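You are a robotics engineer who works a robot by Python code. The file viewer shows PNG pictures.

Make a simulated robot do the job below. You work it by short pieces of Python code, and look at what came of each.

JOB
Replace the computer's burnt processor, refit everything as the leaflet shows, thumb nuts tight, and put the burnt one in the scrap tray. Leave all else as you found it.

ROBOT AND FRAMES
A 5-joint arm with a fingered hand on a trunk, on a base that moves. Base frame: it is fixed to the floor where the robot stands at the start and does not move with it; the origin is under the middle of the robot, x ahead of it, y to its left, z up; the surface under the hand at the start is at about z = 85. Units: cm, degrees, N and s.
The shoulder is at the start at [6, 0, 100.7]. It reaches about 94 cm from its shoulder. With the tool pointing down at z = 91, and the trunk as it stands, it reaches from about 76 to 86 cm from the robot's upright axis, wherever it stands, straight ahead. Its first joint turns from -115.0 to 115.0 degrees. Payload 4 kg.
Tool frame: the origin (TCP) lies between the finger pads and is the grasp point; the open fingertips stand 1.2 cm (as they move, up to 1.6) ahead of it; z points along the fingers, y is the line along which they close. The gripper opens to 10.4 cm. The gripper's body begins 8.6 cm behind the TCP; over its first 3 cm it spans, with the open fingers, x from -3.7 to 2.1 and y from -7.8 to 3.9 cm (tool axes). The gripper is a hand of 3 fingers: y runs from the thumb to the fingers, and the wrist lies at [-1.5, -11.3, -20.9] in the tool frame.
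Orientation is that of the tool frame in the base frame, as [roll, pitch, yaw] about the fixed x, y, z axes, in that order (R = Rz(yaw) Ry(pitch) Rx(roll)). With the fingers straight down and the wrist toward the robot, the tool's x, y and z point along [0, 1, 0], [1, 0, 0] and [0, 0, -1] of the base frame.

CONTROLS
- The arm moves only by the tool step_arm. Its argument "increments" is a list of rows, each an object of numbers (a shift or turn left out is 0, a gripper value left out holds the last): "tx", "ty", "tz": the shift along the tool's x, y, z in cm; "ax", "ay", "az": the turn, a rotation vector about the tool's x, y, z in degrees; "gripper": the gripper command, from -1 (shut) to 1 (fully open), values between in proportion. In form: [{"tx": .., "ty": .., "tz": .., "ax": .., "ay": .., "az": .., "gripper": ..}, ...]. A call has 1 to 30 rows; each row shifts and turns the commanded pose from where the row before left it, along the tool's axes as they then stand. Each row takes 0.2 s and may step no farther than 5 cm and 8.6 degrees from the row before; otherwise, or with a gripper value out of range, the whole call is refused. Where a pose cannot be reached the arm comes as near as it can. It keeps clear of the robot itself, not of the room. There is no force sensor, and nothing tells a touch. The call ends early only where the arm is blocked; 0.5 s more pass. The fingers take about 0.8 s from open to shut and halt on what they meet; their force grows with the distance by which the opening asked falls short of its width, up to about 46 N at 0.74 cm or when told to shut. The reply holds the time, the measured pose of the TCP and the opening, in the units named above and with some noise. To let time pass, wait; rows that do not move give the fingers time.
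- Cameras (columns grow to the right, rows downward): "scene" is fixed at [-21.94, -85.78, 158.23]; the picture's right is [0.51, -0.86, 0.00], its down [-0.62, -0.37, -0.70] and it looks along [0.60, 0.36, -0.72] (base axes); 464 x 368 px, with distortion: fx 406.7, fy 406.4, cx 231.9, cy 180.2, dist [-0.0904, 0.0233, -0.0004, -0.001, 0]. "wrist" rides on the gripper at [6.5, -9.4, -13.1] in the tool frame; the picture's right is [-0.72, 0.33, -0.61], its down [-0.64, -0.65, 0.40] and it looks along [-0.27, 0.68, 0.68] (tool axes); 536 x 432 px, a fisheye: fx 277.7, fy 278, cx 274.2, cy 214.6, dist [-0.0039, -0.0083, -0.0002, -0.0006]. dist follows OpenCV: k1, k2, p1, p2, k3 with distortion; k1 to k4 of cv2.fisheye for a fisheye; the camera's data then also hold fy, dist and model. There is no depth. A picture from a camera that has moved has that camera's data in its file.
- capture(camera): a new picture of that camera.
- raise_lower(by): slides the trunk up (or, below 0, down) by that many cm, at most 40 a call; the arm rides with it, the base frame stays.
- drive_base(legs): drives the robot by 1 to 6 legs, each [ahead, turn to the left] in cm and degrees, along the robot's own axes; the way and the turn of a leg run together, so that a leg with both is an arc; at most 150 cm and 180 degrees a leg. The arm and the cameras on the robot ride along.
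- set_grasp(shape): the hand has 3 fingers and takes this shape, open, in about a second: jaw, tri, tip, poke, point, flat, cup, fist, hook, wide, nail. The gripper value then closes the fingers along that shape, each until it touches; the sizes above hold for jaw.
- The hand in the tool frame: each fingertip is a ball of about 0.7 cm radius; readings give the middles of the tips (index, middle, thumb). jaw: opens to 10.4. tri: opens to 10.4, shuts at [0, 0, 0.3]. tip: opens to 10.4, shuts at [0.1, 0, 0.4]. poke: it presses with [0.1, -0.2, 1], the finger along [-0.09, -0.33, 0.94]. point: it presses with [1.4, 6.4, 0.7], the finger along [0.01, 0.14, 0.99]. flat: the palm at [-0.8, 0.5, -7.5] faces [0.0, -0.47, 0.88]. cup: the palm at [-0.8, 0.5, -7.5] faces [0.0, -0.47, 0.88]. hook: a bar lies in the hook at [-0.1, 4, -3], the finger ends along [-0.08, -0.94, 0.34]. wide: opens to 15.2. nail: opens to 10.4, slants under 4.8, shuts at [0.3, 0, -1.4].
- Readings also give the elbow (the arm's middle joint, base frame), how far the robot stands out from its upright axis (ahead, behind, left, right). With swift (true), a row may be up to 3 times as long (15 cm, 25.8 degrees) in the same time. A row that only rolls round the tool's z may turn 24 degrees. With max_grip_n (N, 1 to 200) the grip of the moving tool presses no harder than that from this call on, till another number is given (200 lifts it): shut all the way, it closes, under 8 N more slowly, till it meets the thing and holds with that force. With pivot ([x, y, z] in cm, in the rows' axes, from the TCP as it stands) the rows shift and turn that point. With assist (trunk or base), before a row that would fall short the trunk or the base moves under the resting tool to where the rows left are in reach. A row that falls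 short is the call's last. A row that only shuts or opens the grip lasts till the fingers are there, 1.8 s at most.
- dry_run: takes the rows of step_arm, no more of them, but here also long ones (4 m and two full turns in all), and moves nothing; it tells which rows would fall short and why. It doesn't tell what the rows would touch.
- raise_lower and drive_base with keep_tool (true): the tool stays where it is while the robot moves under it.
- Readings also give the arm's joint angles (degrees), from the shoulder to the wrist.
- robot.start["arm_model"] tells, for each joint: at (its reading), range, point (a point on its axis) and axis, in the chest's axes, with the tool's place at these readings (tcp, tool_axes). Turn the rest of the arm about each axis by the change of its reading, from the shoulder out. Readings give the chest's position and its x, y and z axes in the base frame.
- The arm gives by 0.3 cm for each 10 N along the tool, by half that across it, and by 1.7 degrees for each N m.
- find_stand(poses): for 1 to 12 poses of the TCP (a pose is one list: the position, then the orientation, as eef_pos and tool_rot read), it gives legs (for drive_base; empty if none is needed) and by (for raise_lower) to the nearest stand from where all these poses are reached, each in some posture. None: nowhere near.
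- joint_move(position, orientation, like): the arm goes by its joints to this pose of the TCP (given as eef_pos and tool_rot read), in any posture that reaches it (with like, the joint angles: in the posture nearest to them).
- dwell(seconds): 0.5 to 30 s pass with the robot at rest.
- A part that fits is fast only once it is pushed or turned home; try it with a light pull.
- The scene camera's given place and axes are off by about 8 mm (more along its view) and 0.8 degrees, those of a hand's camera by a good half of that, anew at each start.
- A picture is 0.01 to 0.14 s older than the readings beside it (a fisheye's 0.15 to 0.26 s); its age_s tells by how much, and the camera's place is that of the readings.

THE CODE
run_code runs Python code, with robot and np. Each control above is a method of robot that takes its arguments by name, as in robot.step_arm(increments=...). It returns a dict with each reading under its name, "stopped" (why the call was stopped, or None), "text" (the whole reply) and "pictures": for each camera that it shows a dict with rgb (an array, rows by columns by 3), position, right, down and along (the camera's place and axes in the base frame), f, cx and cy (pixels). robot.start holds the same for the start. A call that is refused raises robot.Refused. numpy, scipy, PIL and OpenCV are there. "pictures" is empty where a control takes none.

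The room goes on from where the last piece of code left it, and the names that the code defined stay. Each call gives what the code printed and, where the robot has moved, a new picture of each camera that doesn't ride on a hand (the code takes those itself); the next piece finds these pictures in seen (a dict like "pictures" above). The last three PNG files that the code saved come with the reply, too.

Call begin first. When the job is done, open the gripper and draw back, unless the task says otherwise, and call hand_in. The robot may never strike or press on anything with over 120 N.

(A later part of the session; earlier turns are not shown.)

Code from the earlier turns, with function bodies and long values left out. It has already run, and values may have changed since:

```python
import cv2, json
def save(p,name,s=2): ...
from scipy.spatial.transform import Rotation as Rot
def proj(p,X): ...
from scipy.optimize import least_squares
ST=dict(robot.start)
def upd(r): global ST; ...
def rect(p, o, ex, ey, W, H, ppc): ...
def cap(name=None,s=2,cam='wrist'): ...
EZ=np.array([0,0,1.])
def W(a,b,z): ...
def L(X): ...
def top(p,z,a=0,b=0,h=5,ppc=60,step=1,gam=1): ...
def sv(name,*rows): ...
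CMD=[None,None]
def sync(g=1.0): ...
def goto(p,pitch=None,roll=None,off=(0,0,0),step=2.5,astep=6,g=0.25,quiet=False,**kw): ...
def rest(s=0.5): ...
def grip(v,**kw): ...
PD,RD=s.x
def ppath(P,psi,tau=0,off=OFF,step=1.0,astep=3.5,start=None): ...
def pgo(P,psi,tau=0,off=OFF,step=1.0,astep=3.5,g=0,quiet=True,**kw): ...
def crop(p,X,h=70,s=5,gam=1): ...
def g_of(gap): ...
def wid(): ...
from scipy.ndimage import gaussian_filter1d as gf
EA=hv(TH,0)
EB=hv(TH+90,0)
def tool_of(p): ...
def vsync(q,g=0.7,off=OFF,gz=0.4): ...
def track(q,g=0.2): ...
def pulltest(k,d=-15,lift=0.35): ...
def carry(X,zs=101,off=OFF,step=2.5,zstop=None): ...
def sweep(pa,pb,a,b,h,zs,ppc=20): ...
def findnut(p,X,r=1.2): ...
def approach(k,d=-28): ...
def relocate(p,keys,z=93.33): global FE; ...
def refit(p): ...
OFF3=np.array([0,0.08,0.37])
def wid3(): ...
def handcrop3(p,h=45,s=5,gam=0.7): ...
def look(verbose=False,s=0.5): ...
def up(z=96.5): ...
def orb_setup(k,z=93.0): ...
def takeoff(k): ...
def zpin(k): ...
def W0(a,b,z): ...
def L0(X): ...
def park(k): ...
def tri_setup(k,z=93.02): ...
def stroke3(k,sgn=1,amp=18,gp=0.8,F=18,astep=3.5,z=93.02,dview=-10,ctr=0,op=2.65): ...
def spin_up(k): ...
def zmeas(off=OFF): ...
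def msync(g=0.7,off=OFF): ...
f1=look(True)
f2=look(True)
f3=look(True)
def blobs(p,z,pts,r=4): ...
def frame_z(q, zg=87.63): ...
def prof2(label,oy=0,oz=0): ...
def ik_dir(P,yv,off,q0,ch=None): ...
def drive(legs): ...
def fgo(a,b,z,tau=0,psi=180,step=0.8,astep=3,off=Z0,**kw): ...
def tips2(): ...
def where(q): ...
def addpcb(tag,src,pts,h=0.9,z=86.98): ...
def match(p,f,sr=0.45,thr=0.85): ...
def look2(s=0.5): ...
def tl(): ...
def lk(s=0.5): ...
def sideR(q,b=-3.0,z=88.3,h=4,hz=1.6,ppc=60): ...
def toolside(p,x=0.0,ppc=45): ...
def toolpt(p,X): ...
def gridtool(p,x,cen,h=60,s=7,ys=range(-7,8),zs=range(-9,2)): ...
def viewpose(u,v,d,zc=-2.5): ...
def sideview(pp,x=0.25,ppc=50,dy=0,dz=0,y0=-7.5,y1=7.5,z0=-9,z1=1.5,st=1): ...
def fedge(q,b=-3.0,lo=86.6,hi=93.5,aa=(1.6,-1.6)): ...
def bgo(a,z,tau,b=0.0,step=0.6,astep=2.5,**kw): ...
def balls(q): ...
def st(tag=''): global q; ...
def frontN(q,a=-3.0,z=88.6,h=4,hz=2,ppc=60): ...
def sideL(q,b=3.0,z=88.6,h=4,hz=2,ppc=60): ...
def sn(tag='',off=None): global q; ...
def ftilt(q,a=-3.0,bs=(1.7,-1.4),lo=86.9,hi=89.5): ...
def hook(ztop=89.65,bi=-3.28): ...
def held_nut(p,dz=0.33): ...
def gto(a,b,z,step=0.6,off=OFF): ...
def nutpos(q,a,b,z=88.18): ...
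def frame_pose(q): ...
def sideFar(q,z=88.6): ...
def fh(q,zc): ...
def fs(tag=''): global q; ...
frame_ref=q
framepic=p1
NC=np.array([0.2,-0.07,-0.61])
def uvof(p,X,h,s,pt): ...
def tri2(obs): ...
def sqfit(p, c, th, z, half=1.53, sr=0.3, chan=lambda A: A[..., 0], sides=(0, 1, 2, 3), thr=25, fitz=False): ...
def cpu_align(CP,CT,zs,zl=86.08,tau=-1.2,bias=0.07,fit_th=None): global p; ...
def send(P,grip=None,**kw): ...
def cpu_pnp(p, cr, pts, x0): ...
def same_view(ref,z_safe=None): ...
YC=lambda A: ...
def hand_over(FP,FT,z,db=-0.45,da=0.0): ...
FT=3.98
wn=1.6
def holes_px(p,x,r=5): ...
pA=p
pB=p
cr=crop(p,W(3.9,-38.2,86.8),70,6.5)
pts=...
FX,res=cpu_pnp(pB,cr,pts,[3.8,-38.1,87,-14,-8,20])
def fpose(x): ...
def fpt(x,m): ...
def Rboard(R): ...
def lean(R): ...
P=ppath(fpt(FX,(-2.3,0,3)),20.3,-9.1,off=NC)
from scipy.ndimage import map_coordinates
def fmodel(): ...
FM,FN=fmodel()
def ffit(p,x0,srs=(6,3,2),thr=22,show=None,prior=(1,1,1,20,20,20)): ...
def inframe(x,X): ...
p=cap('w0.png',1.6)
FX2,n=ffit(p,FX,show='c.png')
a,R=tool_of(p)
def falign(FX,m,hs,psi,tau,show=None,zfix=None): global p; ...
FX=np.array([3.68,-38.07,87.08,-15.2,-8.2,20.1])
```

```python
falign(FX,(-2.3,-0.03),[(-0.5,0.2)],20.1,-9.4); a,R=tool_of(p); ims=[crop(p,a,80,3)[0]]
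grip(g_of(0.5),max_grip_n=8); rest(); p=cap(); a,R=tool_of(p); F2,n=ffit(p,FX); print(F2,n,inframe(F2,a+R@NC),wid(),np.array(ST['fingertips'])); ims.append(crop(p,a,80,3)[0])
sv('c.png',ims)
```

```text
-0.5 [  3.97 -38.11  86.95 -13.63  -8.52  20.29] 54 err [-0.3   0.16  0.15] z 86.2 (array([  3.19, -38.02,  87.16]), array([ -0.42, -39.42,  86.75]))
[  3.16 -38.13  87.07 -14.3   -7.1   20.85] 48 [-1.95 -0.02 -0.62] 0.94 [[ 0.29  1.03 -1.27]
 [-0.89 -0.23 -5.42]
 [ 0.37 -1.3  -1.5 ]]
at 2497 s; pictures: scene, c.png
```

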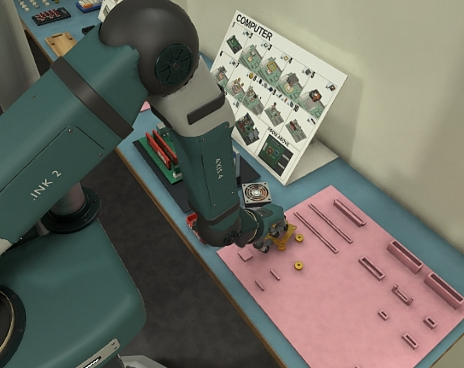

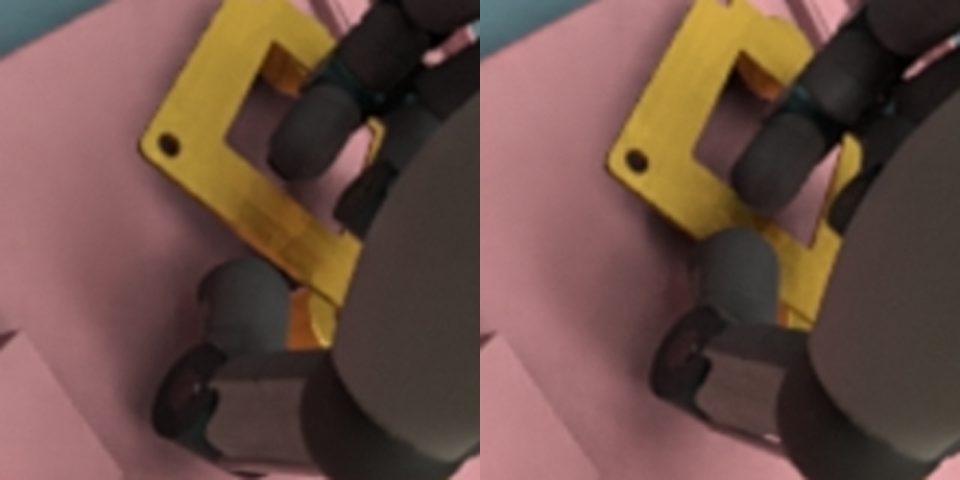

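```python
X=CMD[0]+CMD[1]@NC; ims=[]; F2=np.array([3.2,-38.1,87.05,-14.3,-7.5,20.8]); z0=0
for dz in [0.4,1.0,2.2]:
    pgo(X+EZ*dz,20.1,-9.4,off=NC,step=0.2); rest(); p=cap(); a,R=tool_of(p); F2[2]+=dz-z0; z0=dz
    F2,n=ffit(p,F2); print(F2,n,inframe(F2,a+R@NC),wid(),np.array(ST['fingertips'])[[0,2]].ravel()); ims.append(crop(p,a+R@[0,1,0],90,2.4)[0])
sv('c.png',ims)
```

```text
[  3.21 -38.15  87.69 -14.96  -6.52  20.69] 54 [-1.99  0.01 -0.5 ] 0.9 [ 0.29  1.03 -1.27  0.21 -1.26 -1.51]
[  3.2  -38.16  88.07 -15.    -6.56  20.86] 50 [-2.02  0.02 -0.48] 0.9 [ 0.29  1.03 -1.27  0.21 -1.26 -1.51]
[  3.25 -38.07  89.37 -15.23  -9.28  22.03] 54 [-2.   -0.   -0.58] 0.88 [ 0.2   0.98 -1.38  0.29 -1.3  -1.49]
at 2502 s; pictures: scene, c.png
```

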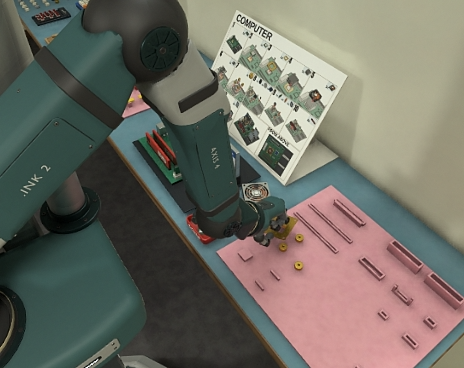

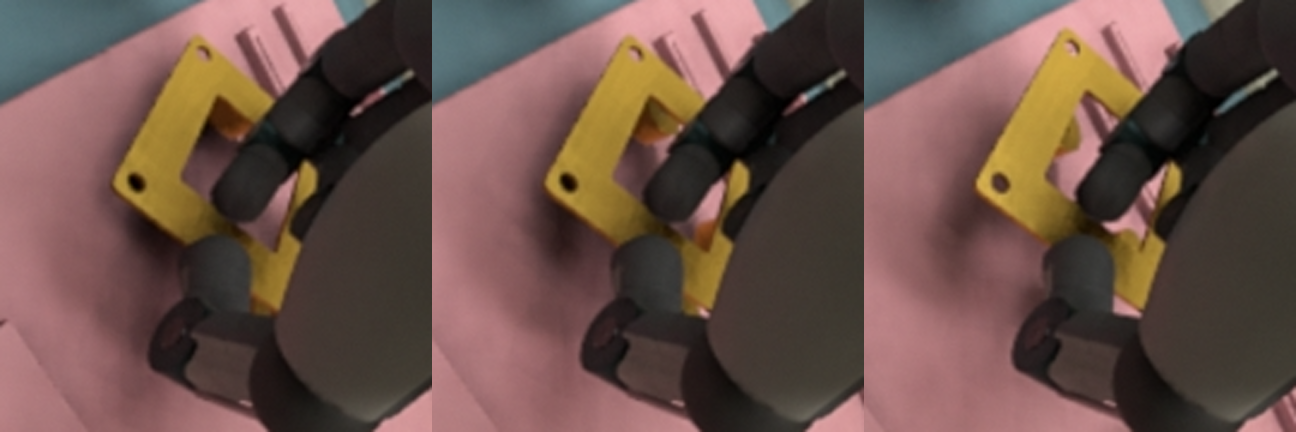

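```python
a,R=tool_of(p); o,Rf=fpose(np.array([3.25,-38.1,89.3,-15.1,-7.5,21.2])); FH=(R.T@(o-a),R.T@Rf)
def fpred(p):
    a,R=tool_of(p); B=np.array([EA,EB,EZ]).T
    return np.r_[L(a+R@FH[0]),Rot.from_matrix(B.T@R@FH[1]).as_euler('xyz',degrees=True)]
def fupd(p,x):
    global FH
    a,R=tool_of(p); o,Rf=fpose(x); FH=(R.T@(o-a),R.T@Rf)
pgo(W(1.4,-39,94),20.1,-9.4,off=NC,step=1.0); pgo(W(-3,-44,96),-1.5,-1.2,off=NC,step=1.0,astep=3); rest(); p=cap('w0.png',1.6)
x0=fpred(p); F2,n=ffit(p,x0,show='c.png'); a,R=tool_of(p); print(x0,F2,n,inframe(F2,a+R@NC),wid(),lean(R))
```

```text
[ -1.07 -44.    96.62  -1.14   0.31   0.11] [ -1.07 -43.97  96.73   0.46  -2.55   0.78] 58 [-1.99 -0.03 -0.58] 0.83 -0.5
at 2506 s; pictures: scene, w0.png, c.png
```

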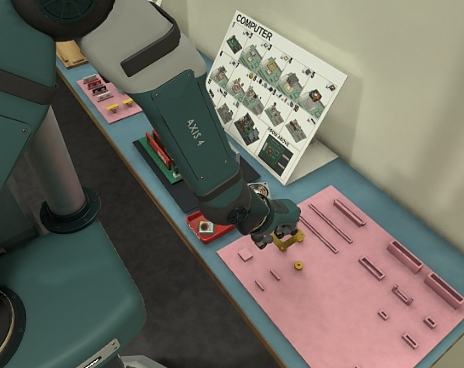

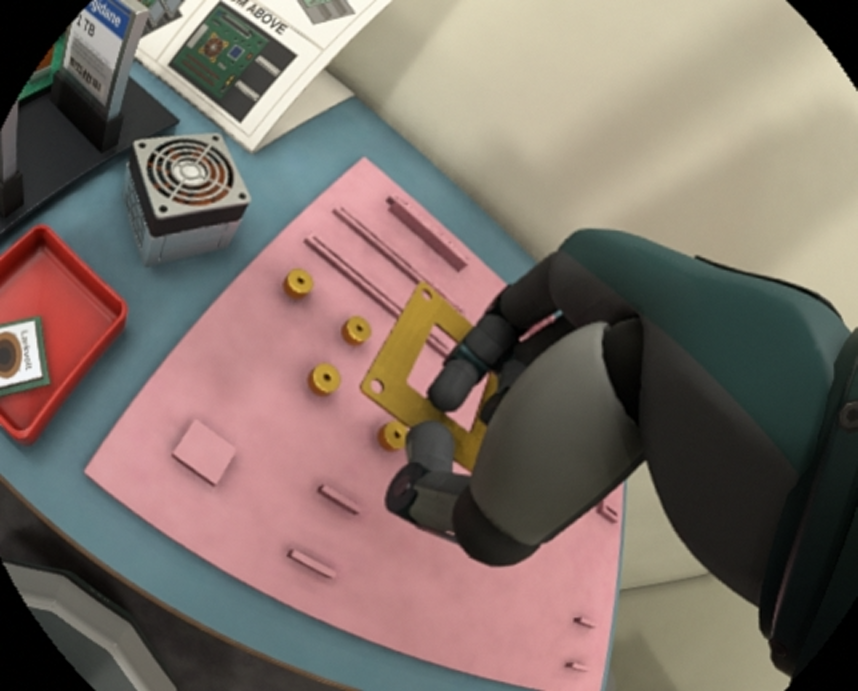

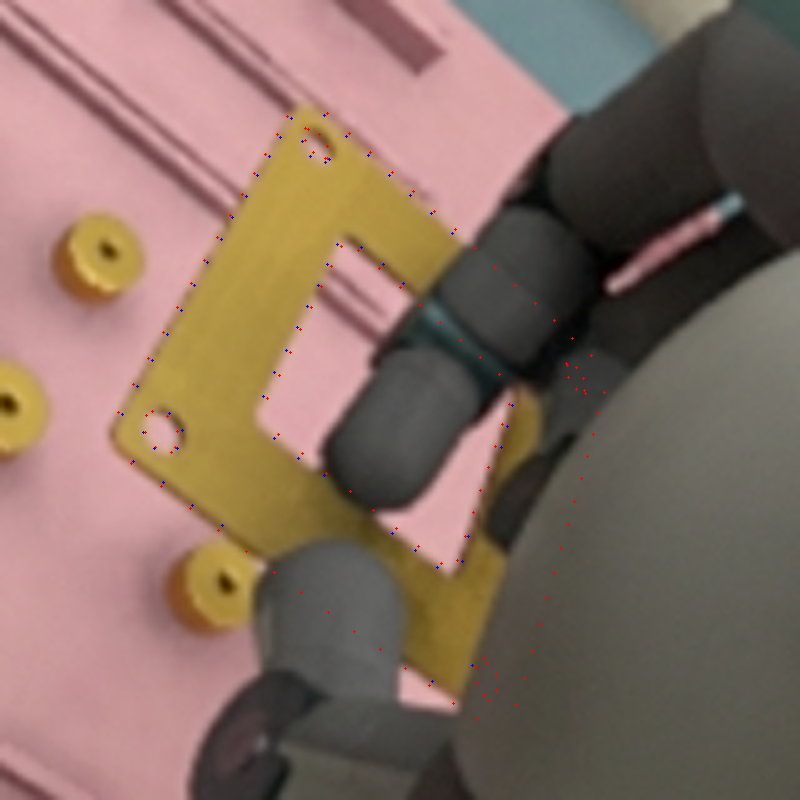

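```python
fupd(p,F2)
pgo(W(-3,-44,102),-1.5,-1.2,off=NC,step=1.2)
drive([[-42.0,0]])
def fmove(a,b,z,th=0,tau=-1.2,step=1.0):
    # bring the frame's centre (top face) to the place
    off=FH[0]; y=FH[1][:,0]; dpsi=np.degrees(np.arctan2(y[0],y[1]))
    return pgo(W(a,b,z),th-dpsi,tau,off=off,step=step)
print(FH[0],np.degrees(np.arctan2(FH[1][0,0],FH[1][1,0])))
fmove(0,0,101); fmove(0,0,96)
try:
    q=look(True); track(q,0.8); q=look(True)
except Exception as e:
    print(e); q=lastp
x0=fpred(q); F2,n=ffit(q,x0,show='c.png'); a,R=tool_of(q); print(x0,F2,n,inframe(F2,a+R@NC),wid(),lean(R))
```

```text
shoulder [-51.41  -0.66 122.46] heading -88.85
[ 0.3   1.91 -1.23] 2.2772369346436276
corr [ 0.    0.02  0.04 -0.02] n 11
corr [-0.    0.    0.04 -0.02] n 11
[ 0.15  0.3  96.13  1.76 -2.4   0.16] [ 0.27  0.17 95.85  0.4  -0.05 -3.03] 55 [-2.09 -0.   -0.39] 1.02 0.8
at 2516 s; pictures: scene, c.png
```

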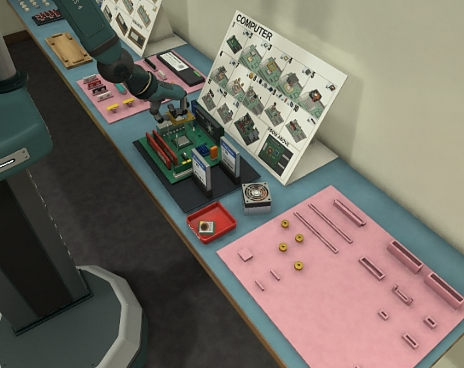

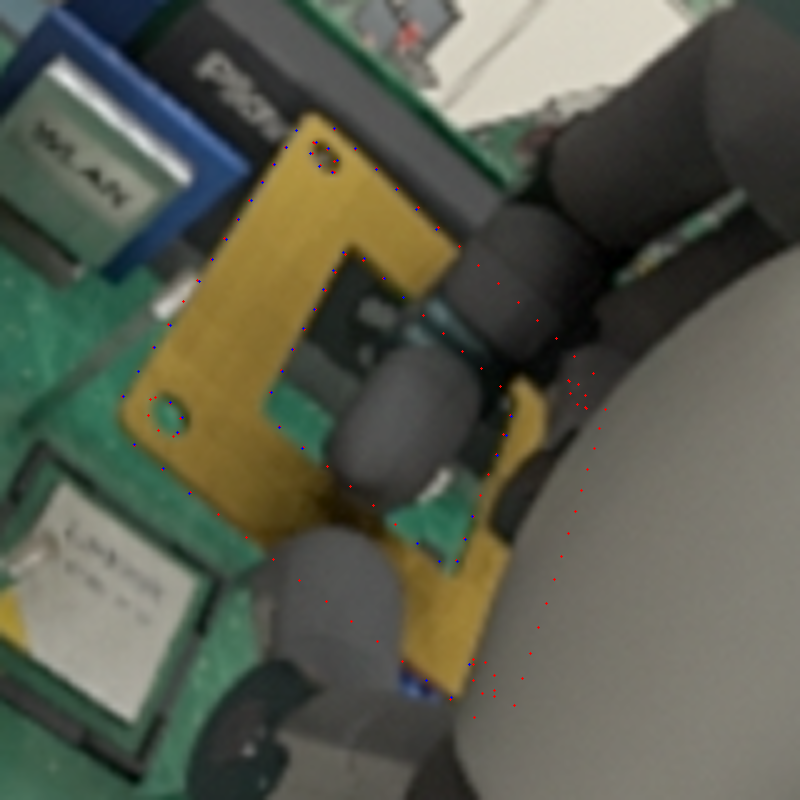

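```python
qq=q
names=[k for k,v in list(globals().items()) if isinstance(v,dict) and 'rgb' in v and 'corr' in v]
for nm in names:
    v=globals()[nm]
    try:
        F,n=ffit(v,[0,0,87.62,0,0,0])
        if n>40: print(nm,L(tool_of(v)[0]),F,n)
    except Exception as e: pass
print(names)
print(ffit(framepic,[4.4,-38.05,87.1,0,0,4]))
print(ffit(frame_ref,[0,0,93.5,0,0,0],srs=(8,6,3,2),show='c.png'))
```

```text
hs2 [ 0.01  0.25 97.53] [-0.28  0.11 88.12 -0.89 -0.46  0.07] 55
f1 [ 8.33 -5.85 97.21] [-0.11 -0.02 87.92  1.35 -0.66  0.17] 83
f2 [-2.15 -1.99 95.43] [-0.31  0.09 88.2   0.21  0.45 -0.13] 91
f3 [-0.14  0.03 95.  ] [-0.3   0.13 88.18  0.3   0.1  -0.01] 82
fr0 [-0.1  -0.07 88.24] [-0.35  0.13 88.03  0.04  0.81 -0.16] 42
q1 [ 0.45  0.18 88.64] [ 0.38 -0.25 88.05 -0.39 -0.42 -0.07] 64
['q', 'q0', 'qstud', 'n1', 'g1', 'g2', 'g3', 'hs0', 'hs1', 'hs2', 'f1', 'f2', 'f3', 'fr0', 'pb', 'qq', 'q1', 'q2', 'c1', 'frame_ref', 'sock', 'c2', 'c3', 'c4', 'c5', 'cpu0', 'so1', 'n2', 'n3']
(array([  4.25, -38.18,  87.27,   0.05,   0.14,   3.97]), 89)
(array([ 0.42, -0.29, 93.43, 16.73, -9.35,  2.77]), 39)
at 2516 s; pictures: c.png
```

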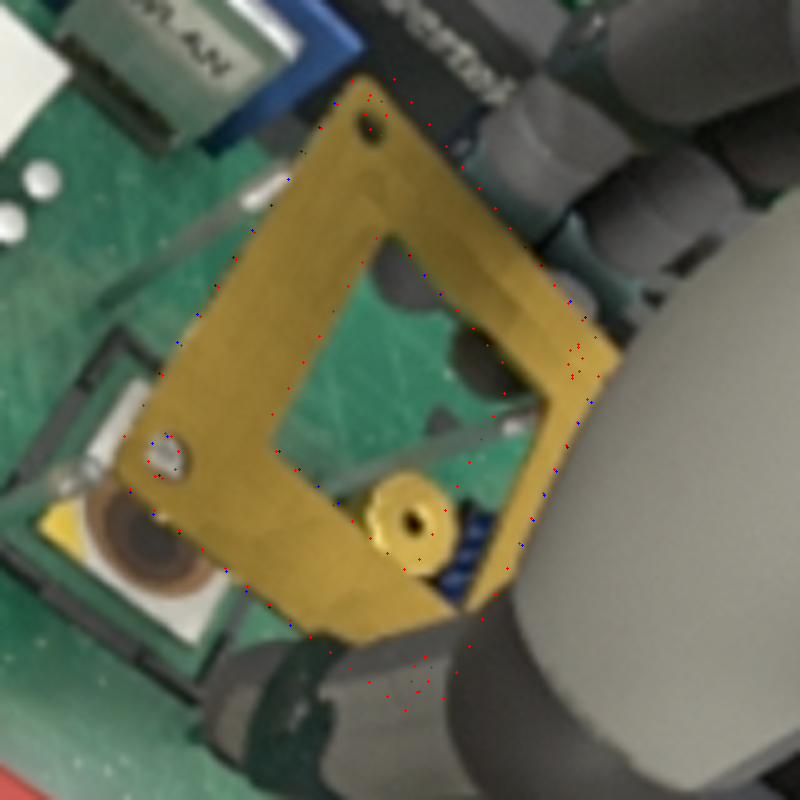

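```python
def fmodel(ho=3.0,hw=1.6,rh=0.25):
    M=[];N=[];K=[]
    for k in range(4):
        c,s=np.cos(k*np.pi/2),np.sin(k*np.pi/2); n=np.array([c,s,0]); t=np.array([-s,c,0])
        for u in np.linspace(-2.6,2.6,14): M.append(n*ho+t*u); N.append(n); K.append(k)
        for u in np.linspace(-1.3,1.3,8): M.append(n*hw+t*u); N.append(-n); K.append(4+k)
        for u in np.arange(8)*np.pi/4:
            d=np.array([np.cos(u),np.sin(u),0]); M.append(n*2.5+t*2.5+rh*d); N.append(-d); K.append(8+k)
    return np.array(M),np.array(N),np.array(K)
def fedges(p,x,z=None):
    M,N,K=fmodel(); o,Rf=fpose(x); out={}
    for k in range(8):
        m=M[K==k]; n=N[K==k][0]; t=np.cross([0,0,1],n); ds=[]
        for mm in m:
            A=YC(rect(p,o+Rf@(mm-0.35*n-0.1*t),Rf@n,Rf@t,0.7,0.2,100).astype(float)).mean(0); g=-np.gradient(gf(A,3)); i=g.argmax()
            if A[:i+1].max()-A[i:].min()>30 and 2<i<67: ds.append((i+.5)/100-0.35)
        out[k]=(round(float(np.median(ds)),2),len(ds)) if ds else None
    return out
for nm in ['f1','f2','f3','hs2']:
    v=globals()[nm]; print(nm,L(v['position']),fedges(v,[0,0,87.62,0,0,0]))
sv('c.png',[top(f1,87.62,0,0,3.6,70,1),top(f3,87.62,0,0,3.6,70,1)])
```

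```text
f1 [  0.04   1.18 110.03] {0: (-0.05, 14), 1: (0.01, 7), 2: (0.19, 14), 3: (0.08, 14), 4: (0.11, 8), 5: (0.09, 4), 6: (-0.12, 8), 7: (-0.03, 8)}
f2 [ -9.5    4.21 109.21] {0: (-0.02, 14), 1: (0.08, 14), 2: (0.2, 14), 3: (0.08, 14), 4: (0.05, 8), 5: (-0.01, 5), 6: (-0.11, 8), 7: (-0.04, 8)}
f3 [ -9.04   6.27 107.82] {0: (-0.01, 13), 1: (0.07, 14), 2: (0.19, 12), 3: (0.09, 10), 4: (0.05, 8), 5: (-0.01, 8), 6: (-0.11, 8), 7: (-0.05, 8)}
hs2 [ -9.03   6.45 110.27] {0: (-0.04, 2), 1: (0.07, 14), 2: (0.21, 14), 3: (0.1, 7), 4: None, 5: (-0.02, 8), 6: (-0.14, 6), 7: (-0.05, 3)}
at 2516 s; pictures: c.png
```

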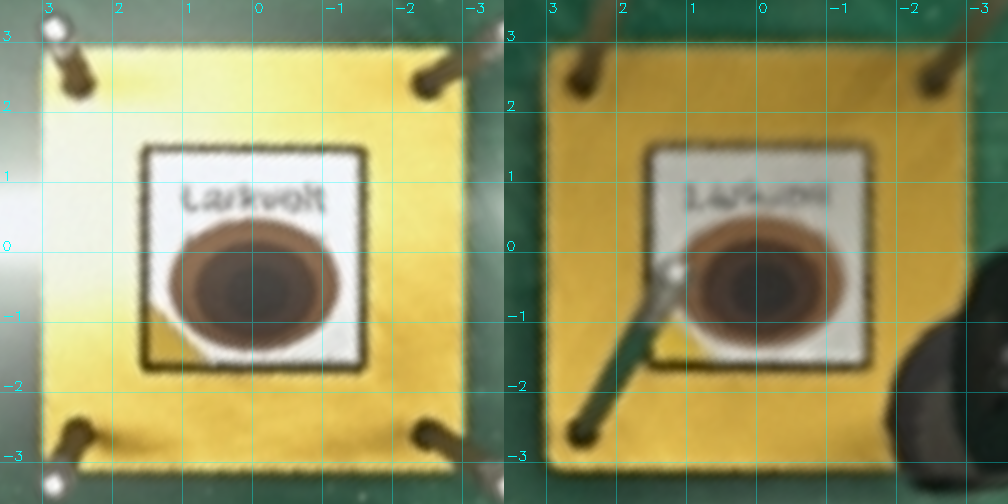

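```python
FM,FN,FK=fmodel(3.06,1.62)
for nm in ['f1','f2','f3','hs2','fr0']: print(nm,ffit(globals()[nm],[0,0,87.62,0,0,0]))
print(ffit(framepic,[4.4,-38.05,87.1,0,0,4]),ffit(pA,FX),ffit(pB,FX))
for i in range(3):
    q=look(); x0=fpred(q); F2,n=ffit(q,x0,show='c.png'); a,R=tool_of(q); print(F2,n,inframe(F2,a+R@NC),wid(),np.array(ST['fingertips'])[[0,2]].ravel())
```

```text
f1 (array([-0.12, -0.03, 87.57,  0.03, -0.82,  0.2 ]), 80)
f2 (array([-0.15,  0.01, 87.83,  0.31,  0.52,  0.04]), 94)
f3 (array([-0.15,  0.03, 87.85,  0.18,  0.12,  0.09]), 83)
hs2 (array([-0.15,  0.01, 87.8 ,  0.23, -0.04,  0.05]), 57)
fr0 (array([-0.19,  0.02, 87.8 , -0.09,  0.84, -0.21]), 43)
(array([  4.42, -38.28,  86.91,  -0.2 ,   0.02,   3.87]), 87) (array([  3.87, -38.11,  86.77, -16.29,  -9.68,  20.27]), 90) (array([  3.89, -38.01,  86.84, -15.44,  -8.43,  20.05]), 99)
[ 0.43  0.07 95.67  0.9  -0.04 -2.93] 59 [-2.26  0.09 -0.21] 1.02 [ 0.31  1.07 -1.14  0.35 -1.32 -1.51]
[ 0.43  0.08 95.68  0.91  0.   -2.92] 56 [-2.26  0.08 -0.21] 1.02 [ 0.31  1.07 -1.14  0.35 -1.32 -1.51]
[ 0.42  0.09 95.69  1.13  0.03 -2.51] 56 [-2.25  0.09 -0.23] 0.91 [ 0.37  0.98 -1.31  0.35 -1.32 -1.51]
at 2517 s; pictures: scene, c.png
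```

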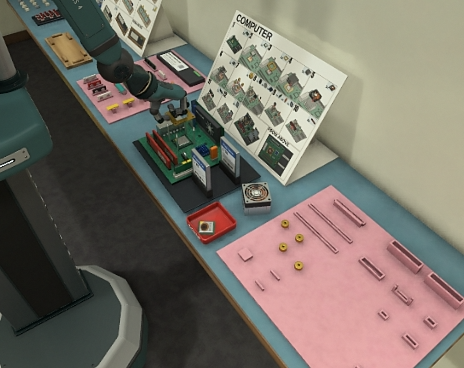

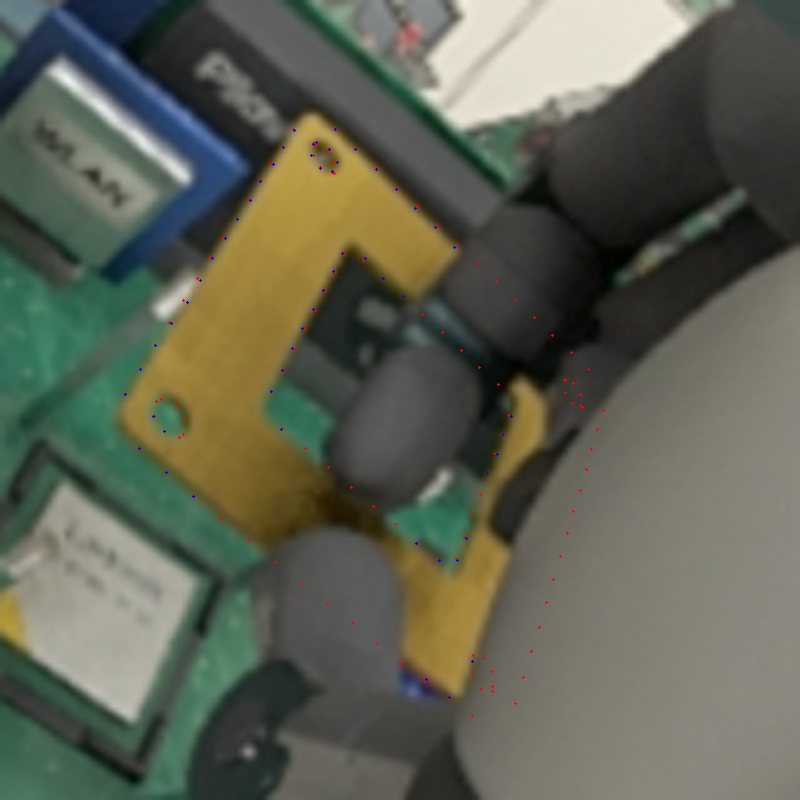

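```python
def fservo(z,step=0.5,tau=-1.2,tgt=(0,0,0),g=0.8,upd_=True,show=None):
    global q,F2
    fmove(tgt[0],tgt[1],z,tgt[2],tau,step); q=look(); track(q,0.2); F2,n=ffit(q,fpred(q),srs=(4,3,2),prior=(0.3,0.3,0.1,3,3,5),show=show); a,R=tool_of(q)
    if upd_: fupd(q,F2)
    e=vsync(q,g,FH[0]); print(z,F2,n,'nc',inframe(F2,a+R@NC),wid(),'e',e,q['n'])
def studview(q,s=9,h=22,gam=0.8):
    out=[]
    for aa,bb in[(-2.5,2.5),(2.5,2.5)]:
        cr=crop(q,W(aa,bb,92.7),h,s,gam); u=proj(q,W(aa,bb,92.68))[0]; im=cr[0]; cv2.drawMarker(im,(int((u[0]-cr[1][0]+.5)*s),int((u[1]-cr[1][1]+.5)*s)),(255,0,0),cv2.MARKER_CROSS,8,1); out.append(im)
    return np.hstack(out)
fupd(q,F2); vsync(q,0.8,FH[0])
fservo(94.2); fservo(93.4,0.3); i1=studview(q); fservo(93.15,0.15,show='b.png'); i2=studview(q); sv('c.png',i1,i2)
```

```text
94.2 [-0.15  0.01 94.38 -0.26 -1.2   2.08] 53 nc [-2.11  0.01 -0.44] 0.96 e [ 0.   -0.15 -0.08] 13
93.4 [-0.06  0.15 93.32  1.13 -2.19  0.56] 58 nc [-2.14  0.04 -0.37] 0.96 e [-0.09  0.16 -0.05] 14
93.15 [ 0.07 -0.1  93.18  1.29 -1.73 -0.23] 47 nc [-2.15  0.03 -0.39] 0.96 e [ 0.06 -0.09  0.03] 13
at 2522 s; pictures: scene, b.png, c.png
```

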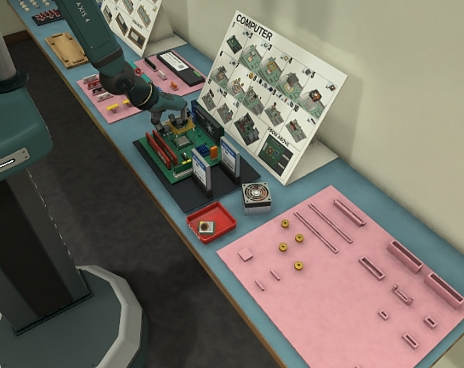

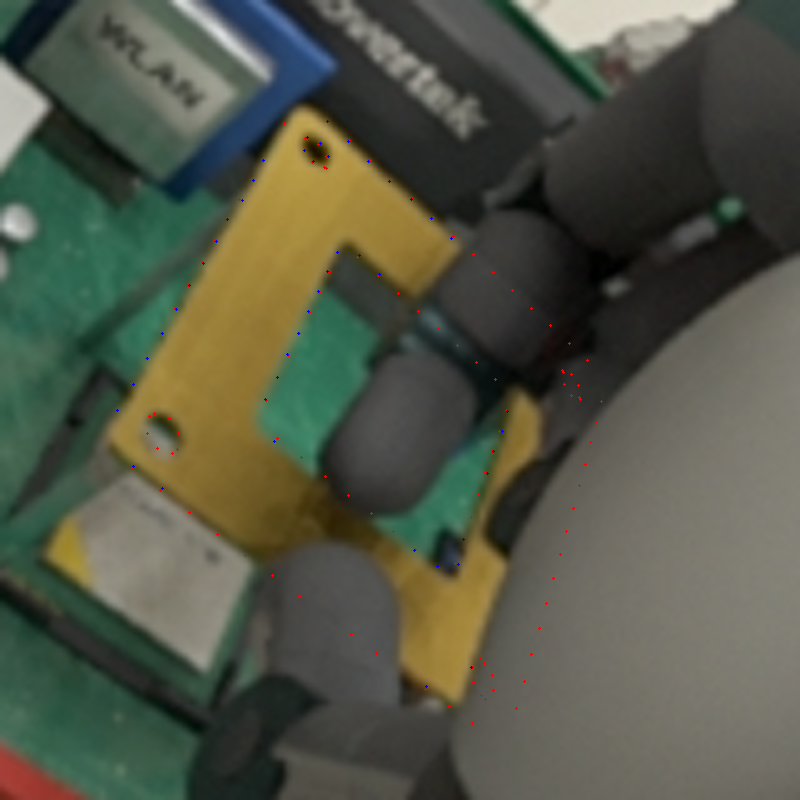

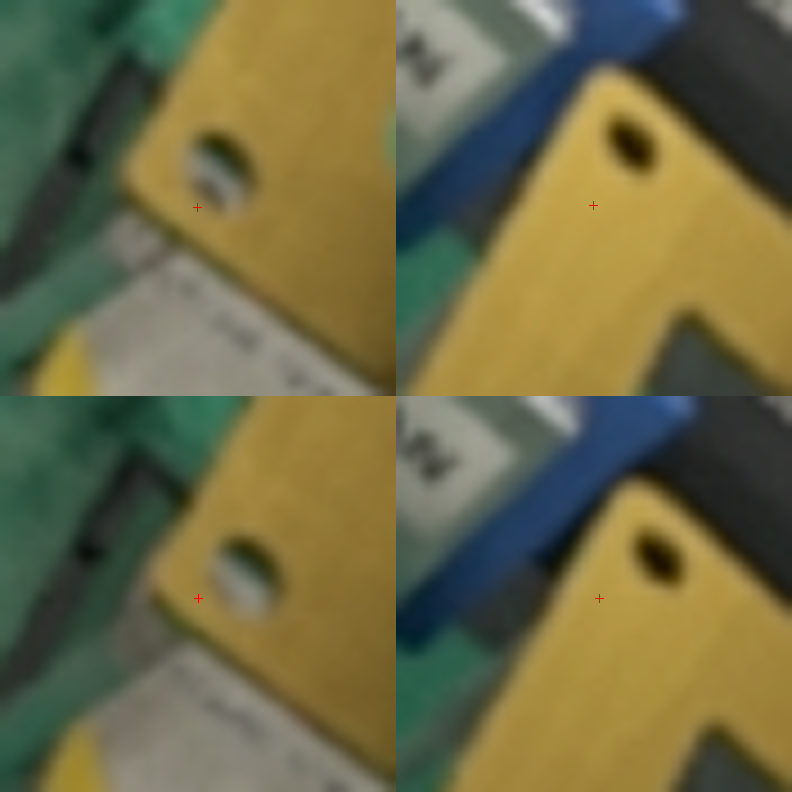

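```python
ims=[]
fservo(93.03,0.1,tau=-0.2,g=0.5); ims.append(studview(q,7))
if np.hypot(F2[0],F2[1])>0.07: fservo(93.0,0.1,tau=-0.2,g=0.5); ims.append(studview(q,7))
sv('c.png',*ims)
```

```text
93.03 [ 0.09 -0.08 93.01  1.12 -1.45 -0.05] 56 nc [-2.16  0.04 -0.37] 0.96 e [ 0.08 -0.08 -0.01] 13
93.0 [-0.02 -0.   92.97  1.27 -1.   -0.09] 59 nc [-2.15  0.03 -0.38] 0.96 e [-0.01 -0.01 -0.04] 13
at 2523 s; pictures: scene, c.png
```

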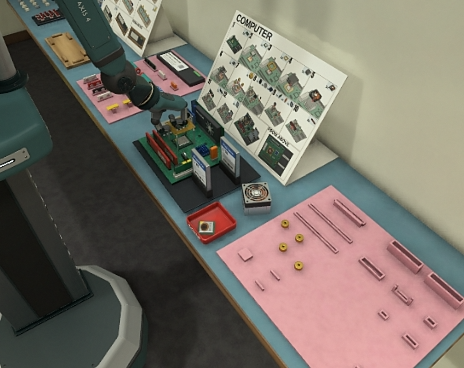

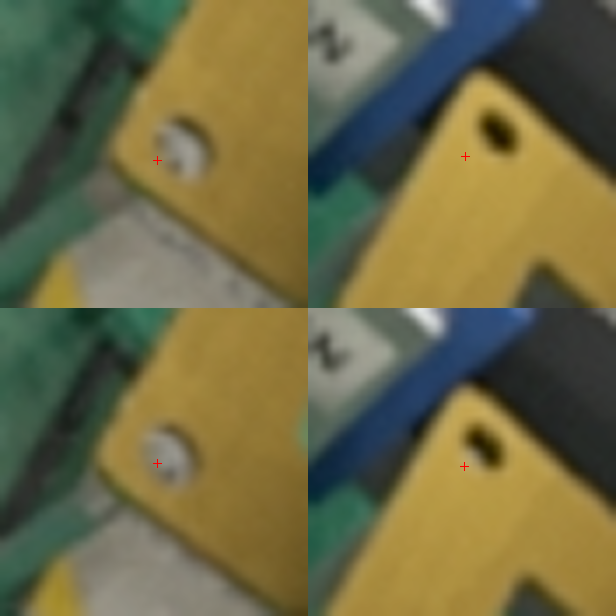

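```python
ims=[]
for z in [92.75,92.5]:
    fservo(z,0.1,tau=-0.2,g=0.3,upd_=False); ims.append(studview(q,8))
sv('c.png',*ims)
```

```text
92.75 [ 0.01  0.   92.7   1.47  1.25 -0.18] 56 nc [-2.15  0.08 -0.34] 0.91 e [0.   0.05 0.07] 14
92.5 [-0.04 -0.04 92.47  1.96  1.14 -0.09] 56 nc [-2.11  0.07 -0.38] 0.91 e [-0.01  0.    0.04] 13
at 2526 s; pictures: scene, c.png
```

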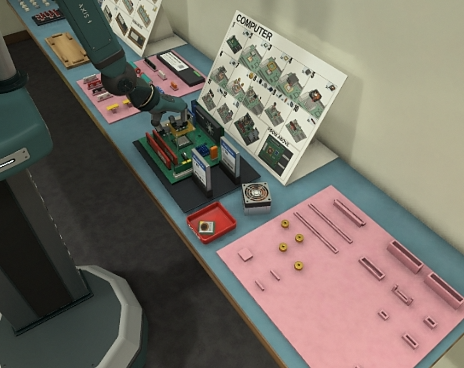

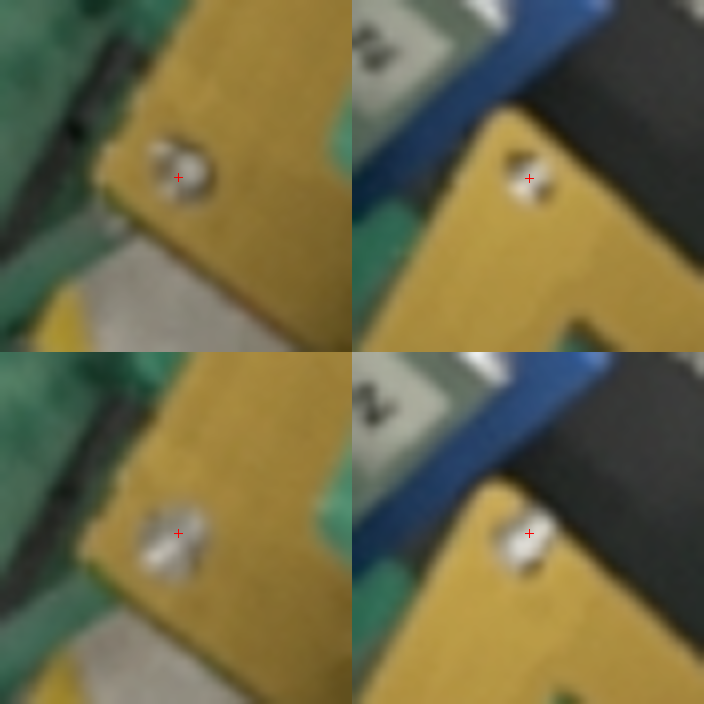

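```python
for z in [91.8,91.0,90.3]:
    fservo(z,0.2,tau=-0.8,g=0.5,upd_=False,show='b.png')
    if abs(F2[3])>6 or abs(F2[4])>6: break
save(q,'w0.png',1.6); print(balls(q))
```

```text
91.8 [-0.1  -0.01 91.88 -5.84  0.01  0.19] 48 nc [-2.    0.06 -0.46] 0.7 e [ 0.04 -0.05  0.06] 13
91.0 [-0.04 -0.02 91.11 -7.37 -4.06  0.67] 52 nc [-2.13  0.07 -0.33] 0.7 e [-0.   -0.06  0.07] 14
(array([-1.25,  0.15, 91.33]), array([-3.34,  0.1 , 91.49]))
at 2530 s; pictures: scene, b.png, w0.png
```

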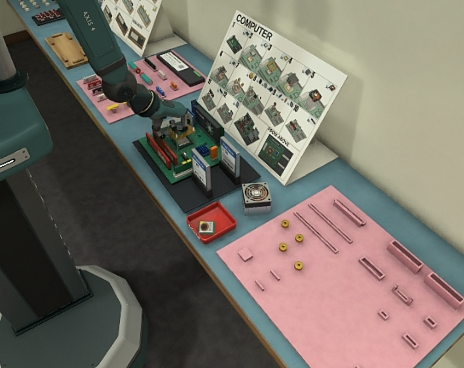

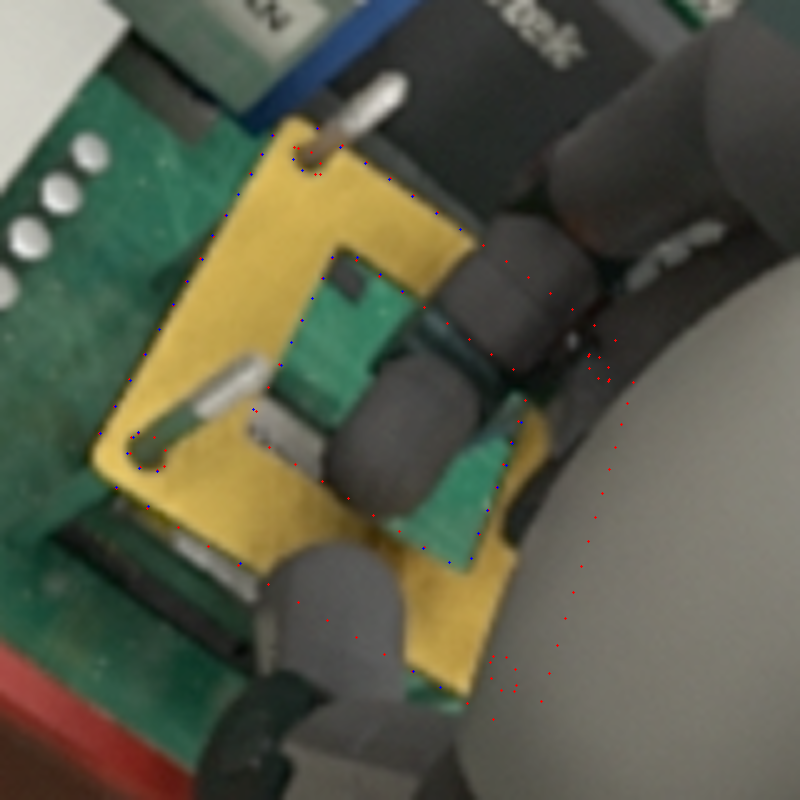

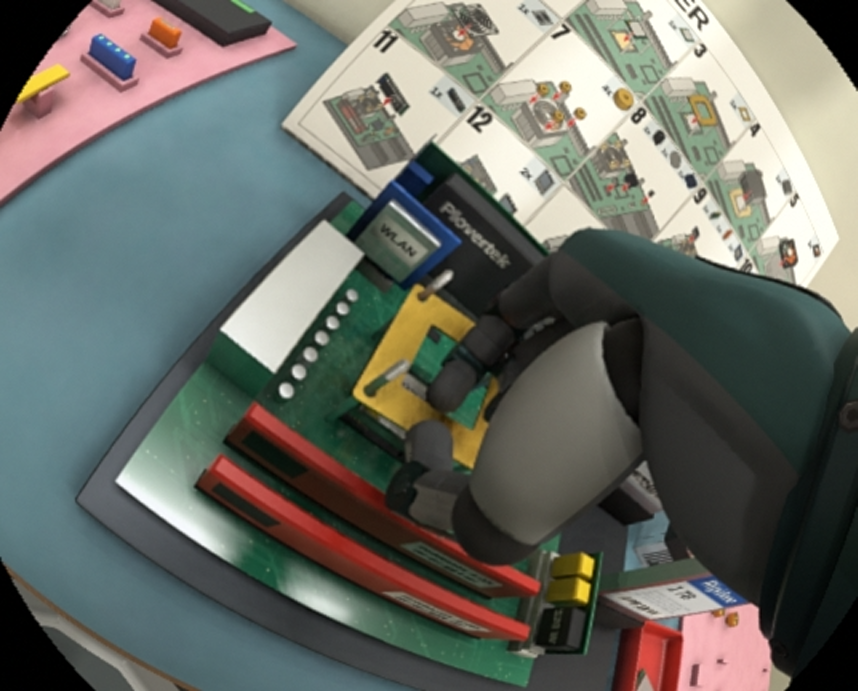

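```python
for z in [90.5,90.0]:
    fservo(z,0.15,tau=0.5,g=0.5,upd_=False,show='b.png',tgt=(0,0.03,0))
    if np.hypot(F2[3],F2[4])>9.5: break
save(q,'w0.png',1.6); print(balls(q))
```

```text
90.5 [ 0.07 -0.15 90.52 -7.76 -1.3  -1.08] 36 nc [-2.3   0.23 -0.29] 0.86 e [-0.07  0.01  0.04] 14
90.0 [ 0.14 -0.17 90.38 -8.72 -2.61 -1.01] 37 nc [-2.2   0.23 -0.23] 0.75 e [ 0.1  -0.01  0.42] 14
(array([-0.92,  0.11, 90.72]), array([-3.05,  0.17, 90.99]))
at 2533 s; pictures: scene, b.png, w0.png
```

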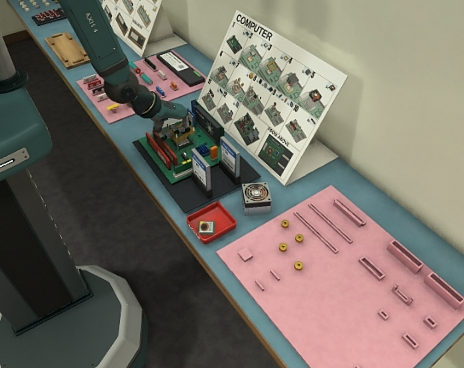

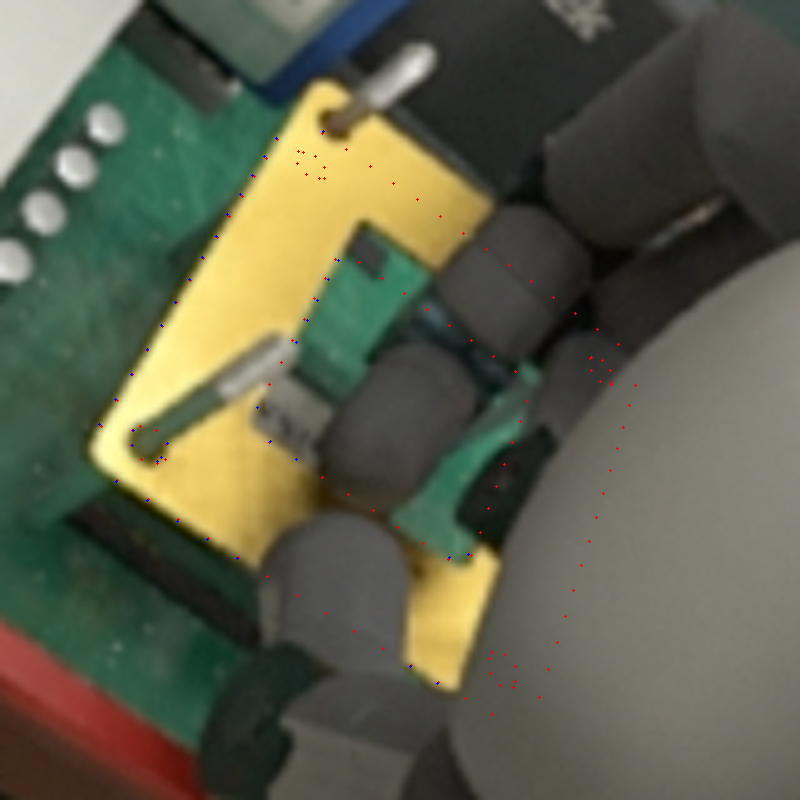

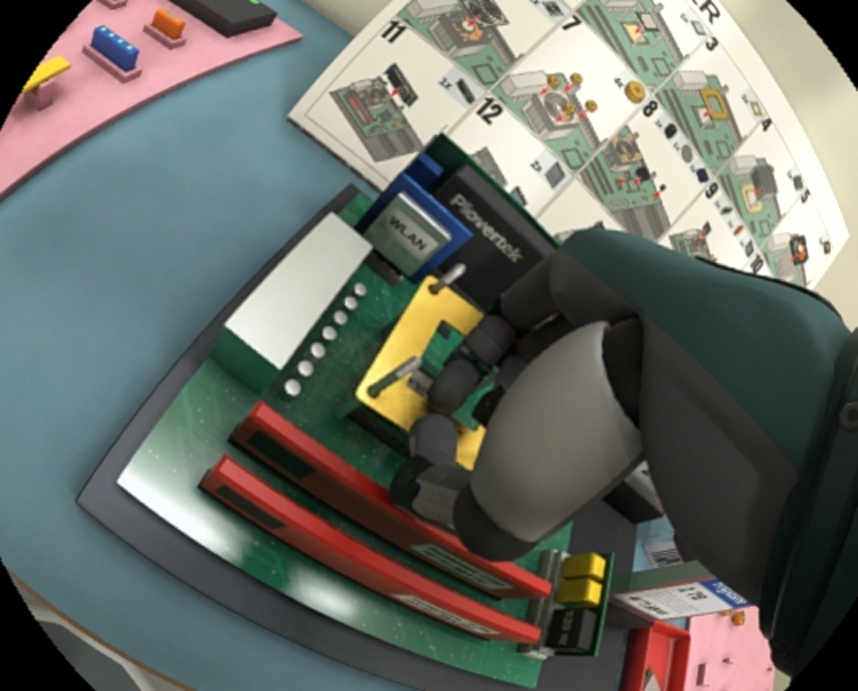

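```python
print(ffit(q,[0,0,90.9,-6,-10,0],srs=(6,4,3,2)))
for z in [90.8,91.2]:
    fmove(0,0,z,0,0,0.15); q=look(); F2,n=ffit(q,[0,0,z,-6,-5,0],srs=(7,4,3,2),prior=(0.1,0.1,1,20,20,1),show='b.png'); a,R=tool_of(q); print(z,F2,n,inframe(F2,a+R@NC),wid(),vsync(q,0.5,FH[0]))
```

```text
(array([  0.07,  -0.05,  90.76,  -5.2 , -10.9 ,   1.22]), 48)
90.8 [ 0.03 -0.02 90.83 -4.53 -9.97  1.15] 50 [-2.28  0.16 -0.23] 0.63 [-0.03  0.04 -0.2 ]
91.2 [ 0.01 -0.02 91.13 -6.04 -5.23  0.69] 45 [-2.26  0.16 -0.3 ] 0.75 [-0.07  0.04 -0.2 ]
at 2537 s; pictures: scene, b.png
```

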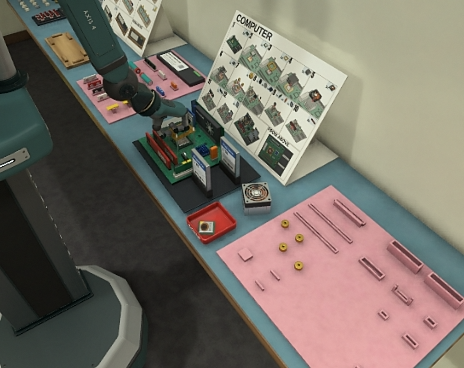

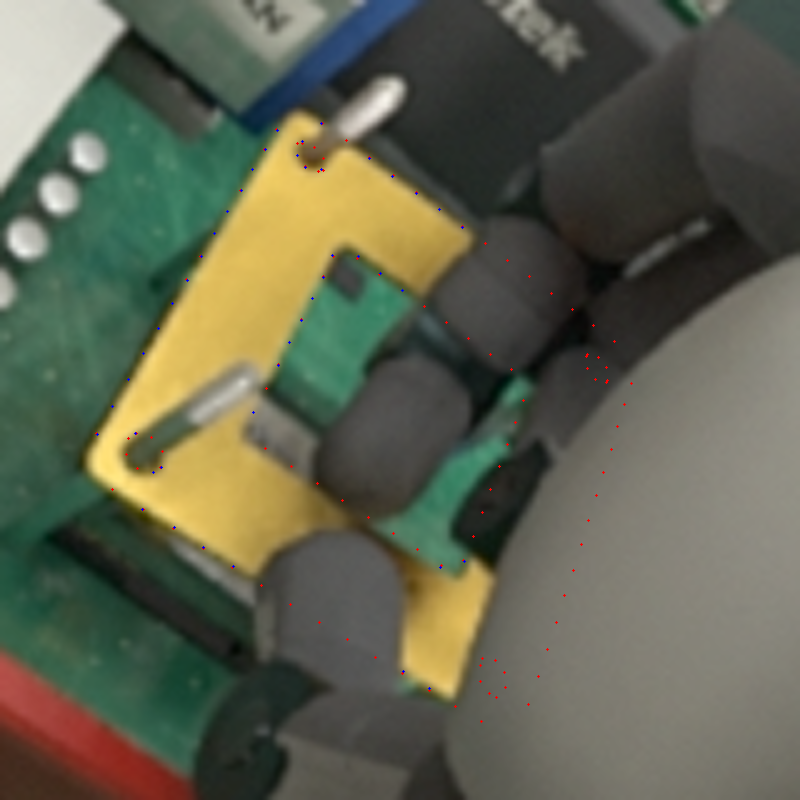

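```python
grip(g_of(2.2)); q=look(); print(wid(),balls(q)); save(q,'w0.png',1.6)
print(ffit(q,[0,0,87.7,0,0,0],srs=(7,4,3,2),prior=(0.1,0.1,1,20,20,1),show='b.png'))
```

```text
2.28 (array([-0.37, -0.02, 91.42]), array([-4.03,  0.32, 91.57]))
(array([-0.08,  0.01, 87.79,  0.18,  0.23,  0.1 ]), 58)
at 2538 s; pictures: scene, w0.png, b.png
```

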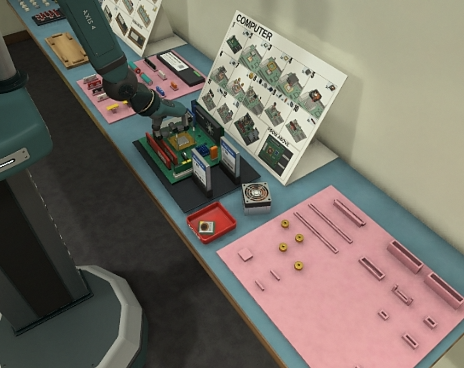

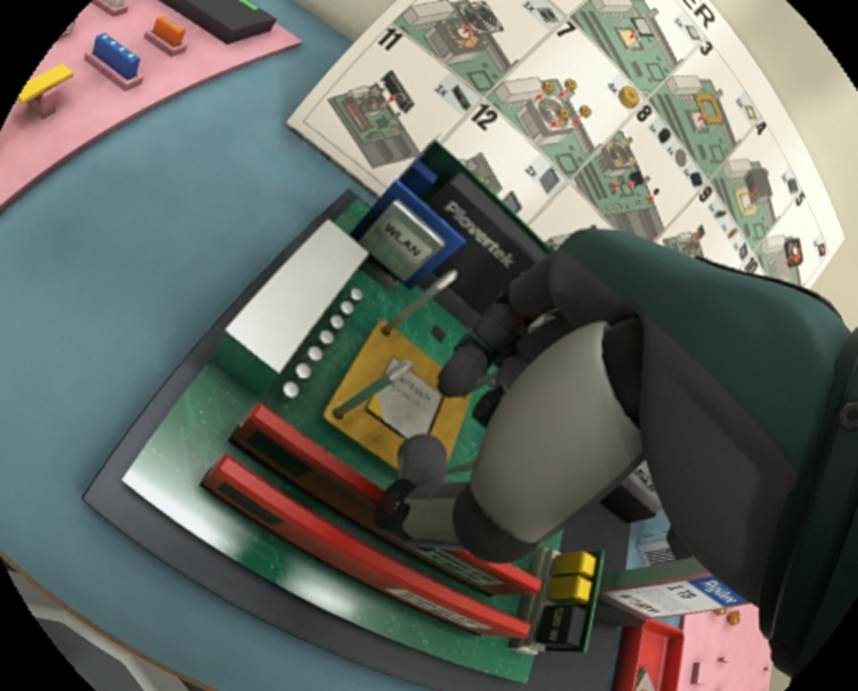

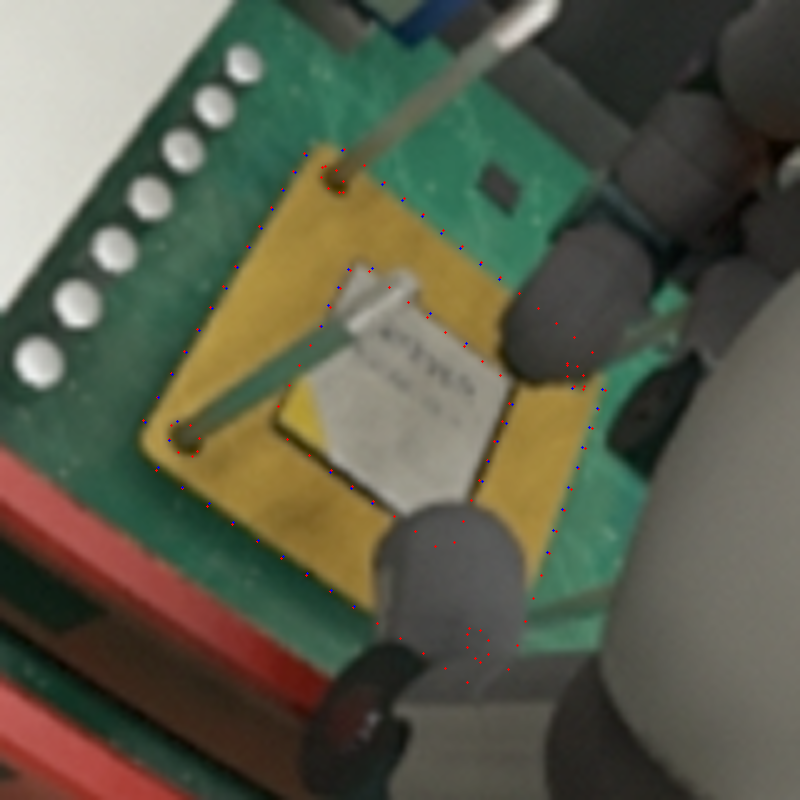

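```python
X=CMD[0]+CMD[1]@NC
pgo(X+EZ*5.5,0,-1.2,off=NC,step=1.0)
goto(W(8.33,-5.85,98.2),PD,RD,quiet=True); g4=look(); print(L(g4['position']),ffit(g4,[0,0,87.62,0,0,0]),sqfit(g4,(0,0),0,87.62,chan=lambda A:A[...,2],thr=15))
goto(W(-2.15,-1.99,96.4),PD,RD,quiet=True); g5=look(); print(L(g5['position']),ffit(g5,[0,0,87.62,0,0,0]),sqfit(g5,(0,0),0,87.62,chan=lambda A:A[...,2],thr=15))
sv('c.png',[top(g4,87.62,0,0,3.6,65,1),top(g5,87.62,0,0,3.6,65,1)],[top(f1,87.62,0,0,3.6,65,1),top(f2,87.62,0,0,3.6,65,1)])
```

```text
[ -0.08   1.16 110.94] (array([-0.04, -0.04, 87.59,  0.81, -0.82,  0.07]), 84) (array([-0.02,  0.03,  0.13,  1.53]), [12, 0, 0, 12])
[-10.89   4.57 108.99] (array([-0.09,  0.  , 87.81,  0.42,  0.26, -0.1 ]), 93) (array([0.01, 0.02, 0.12, 1.53]), [12, 4, 12, 12])
at 2544 s; pictures: scene, c.png
```

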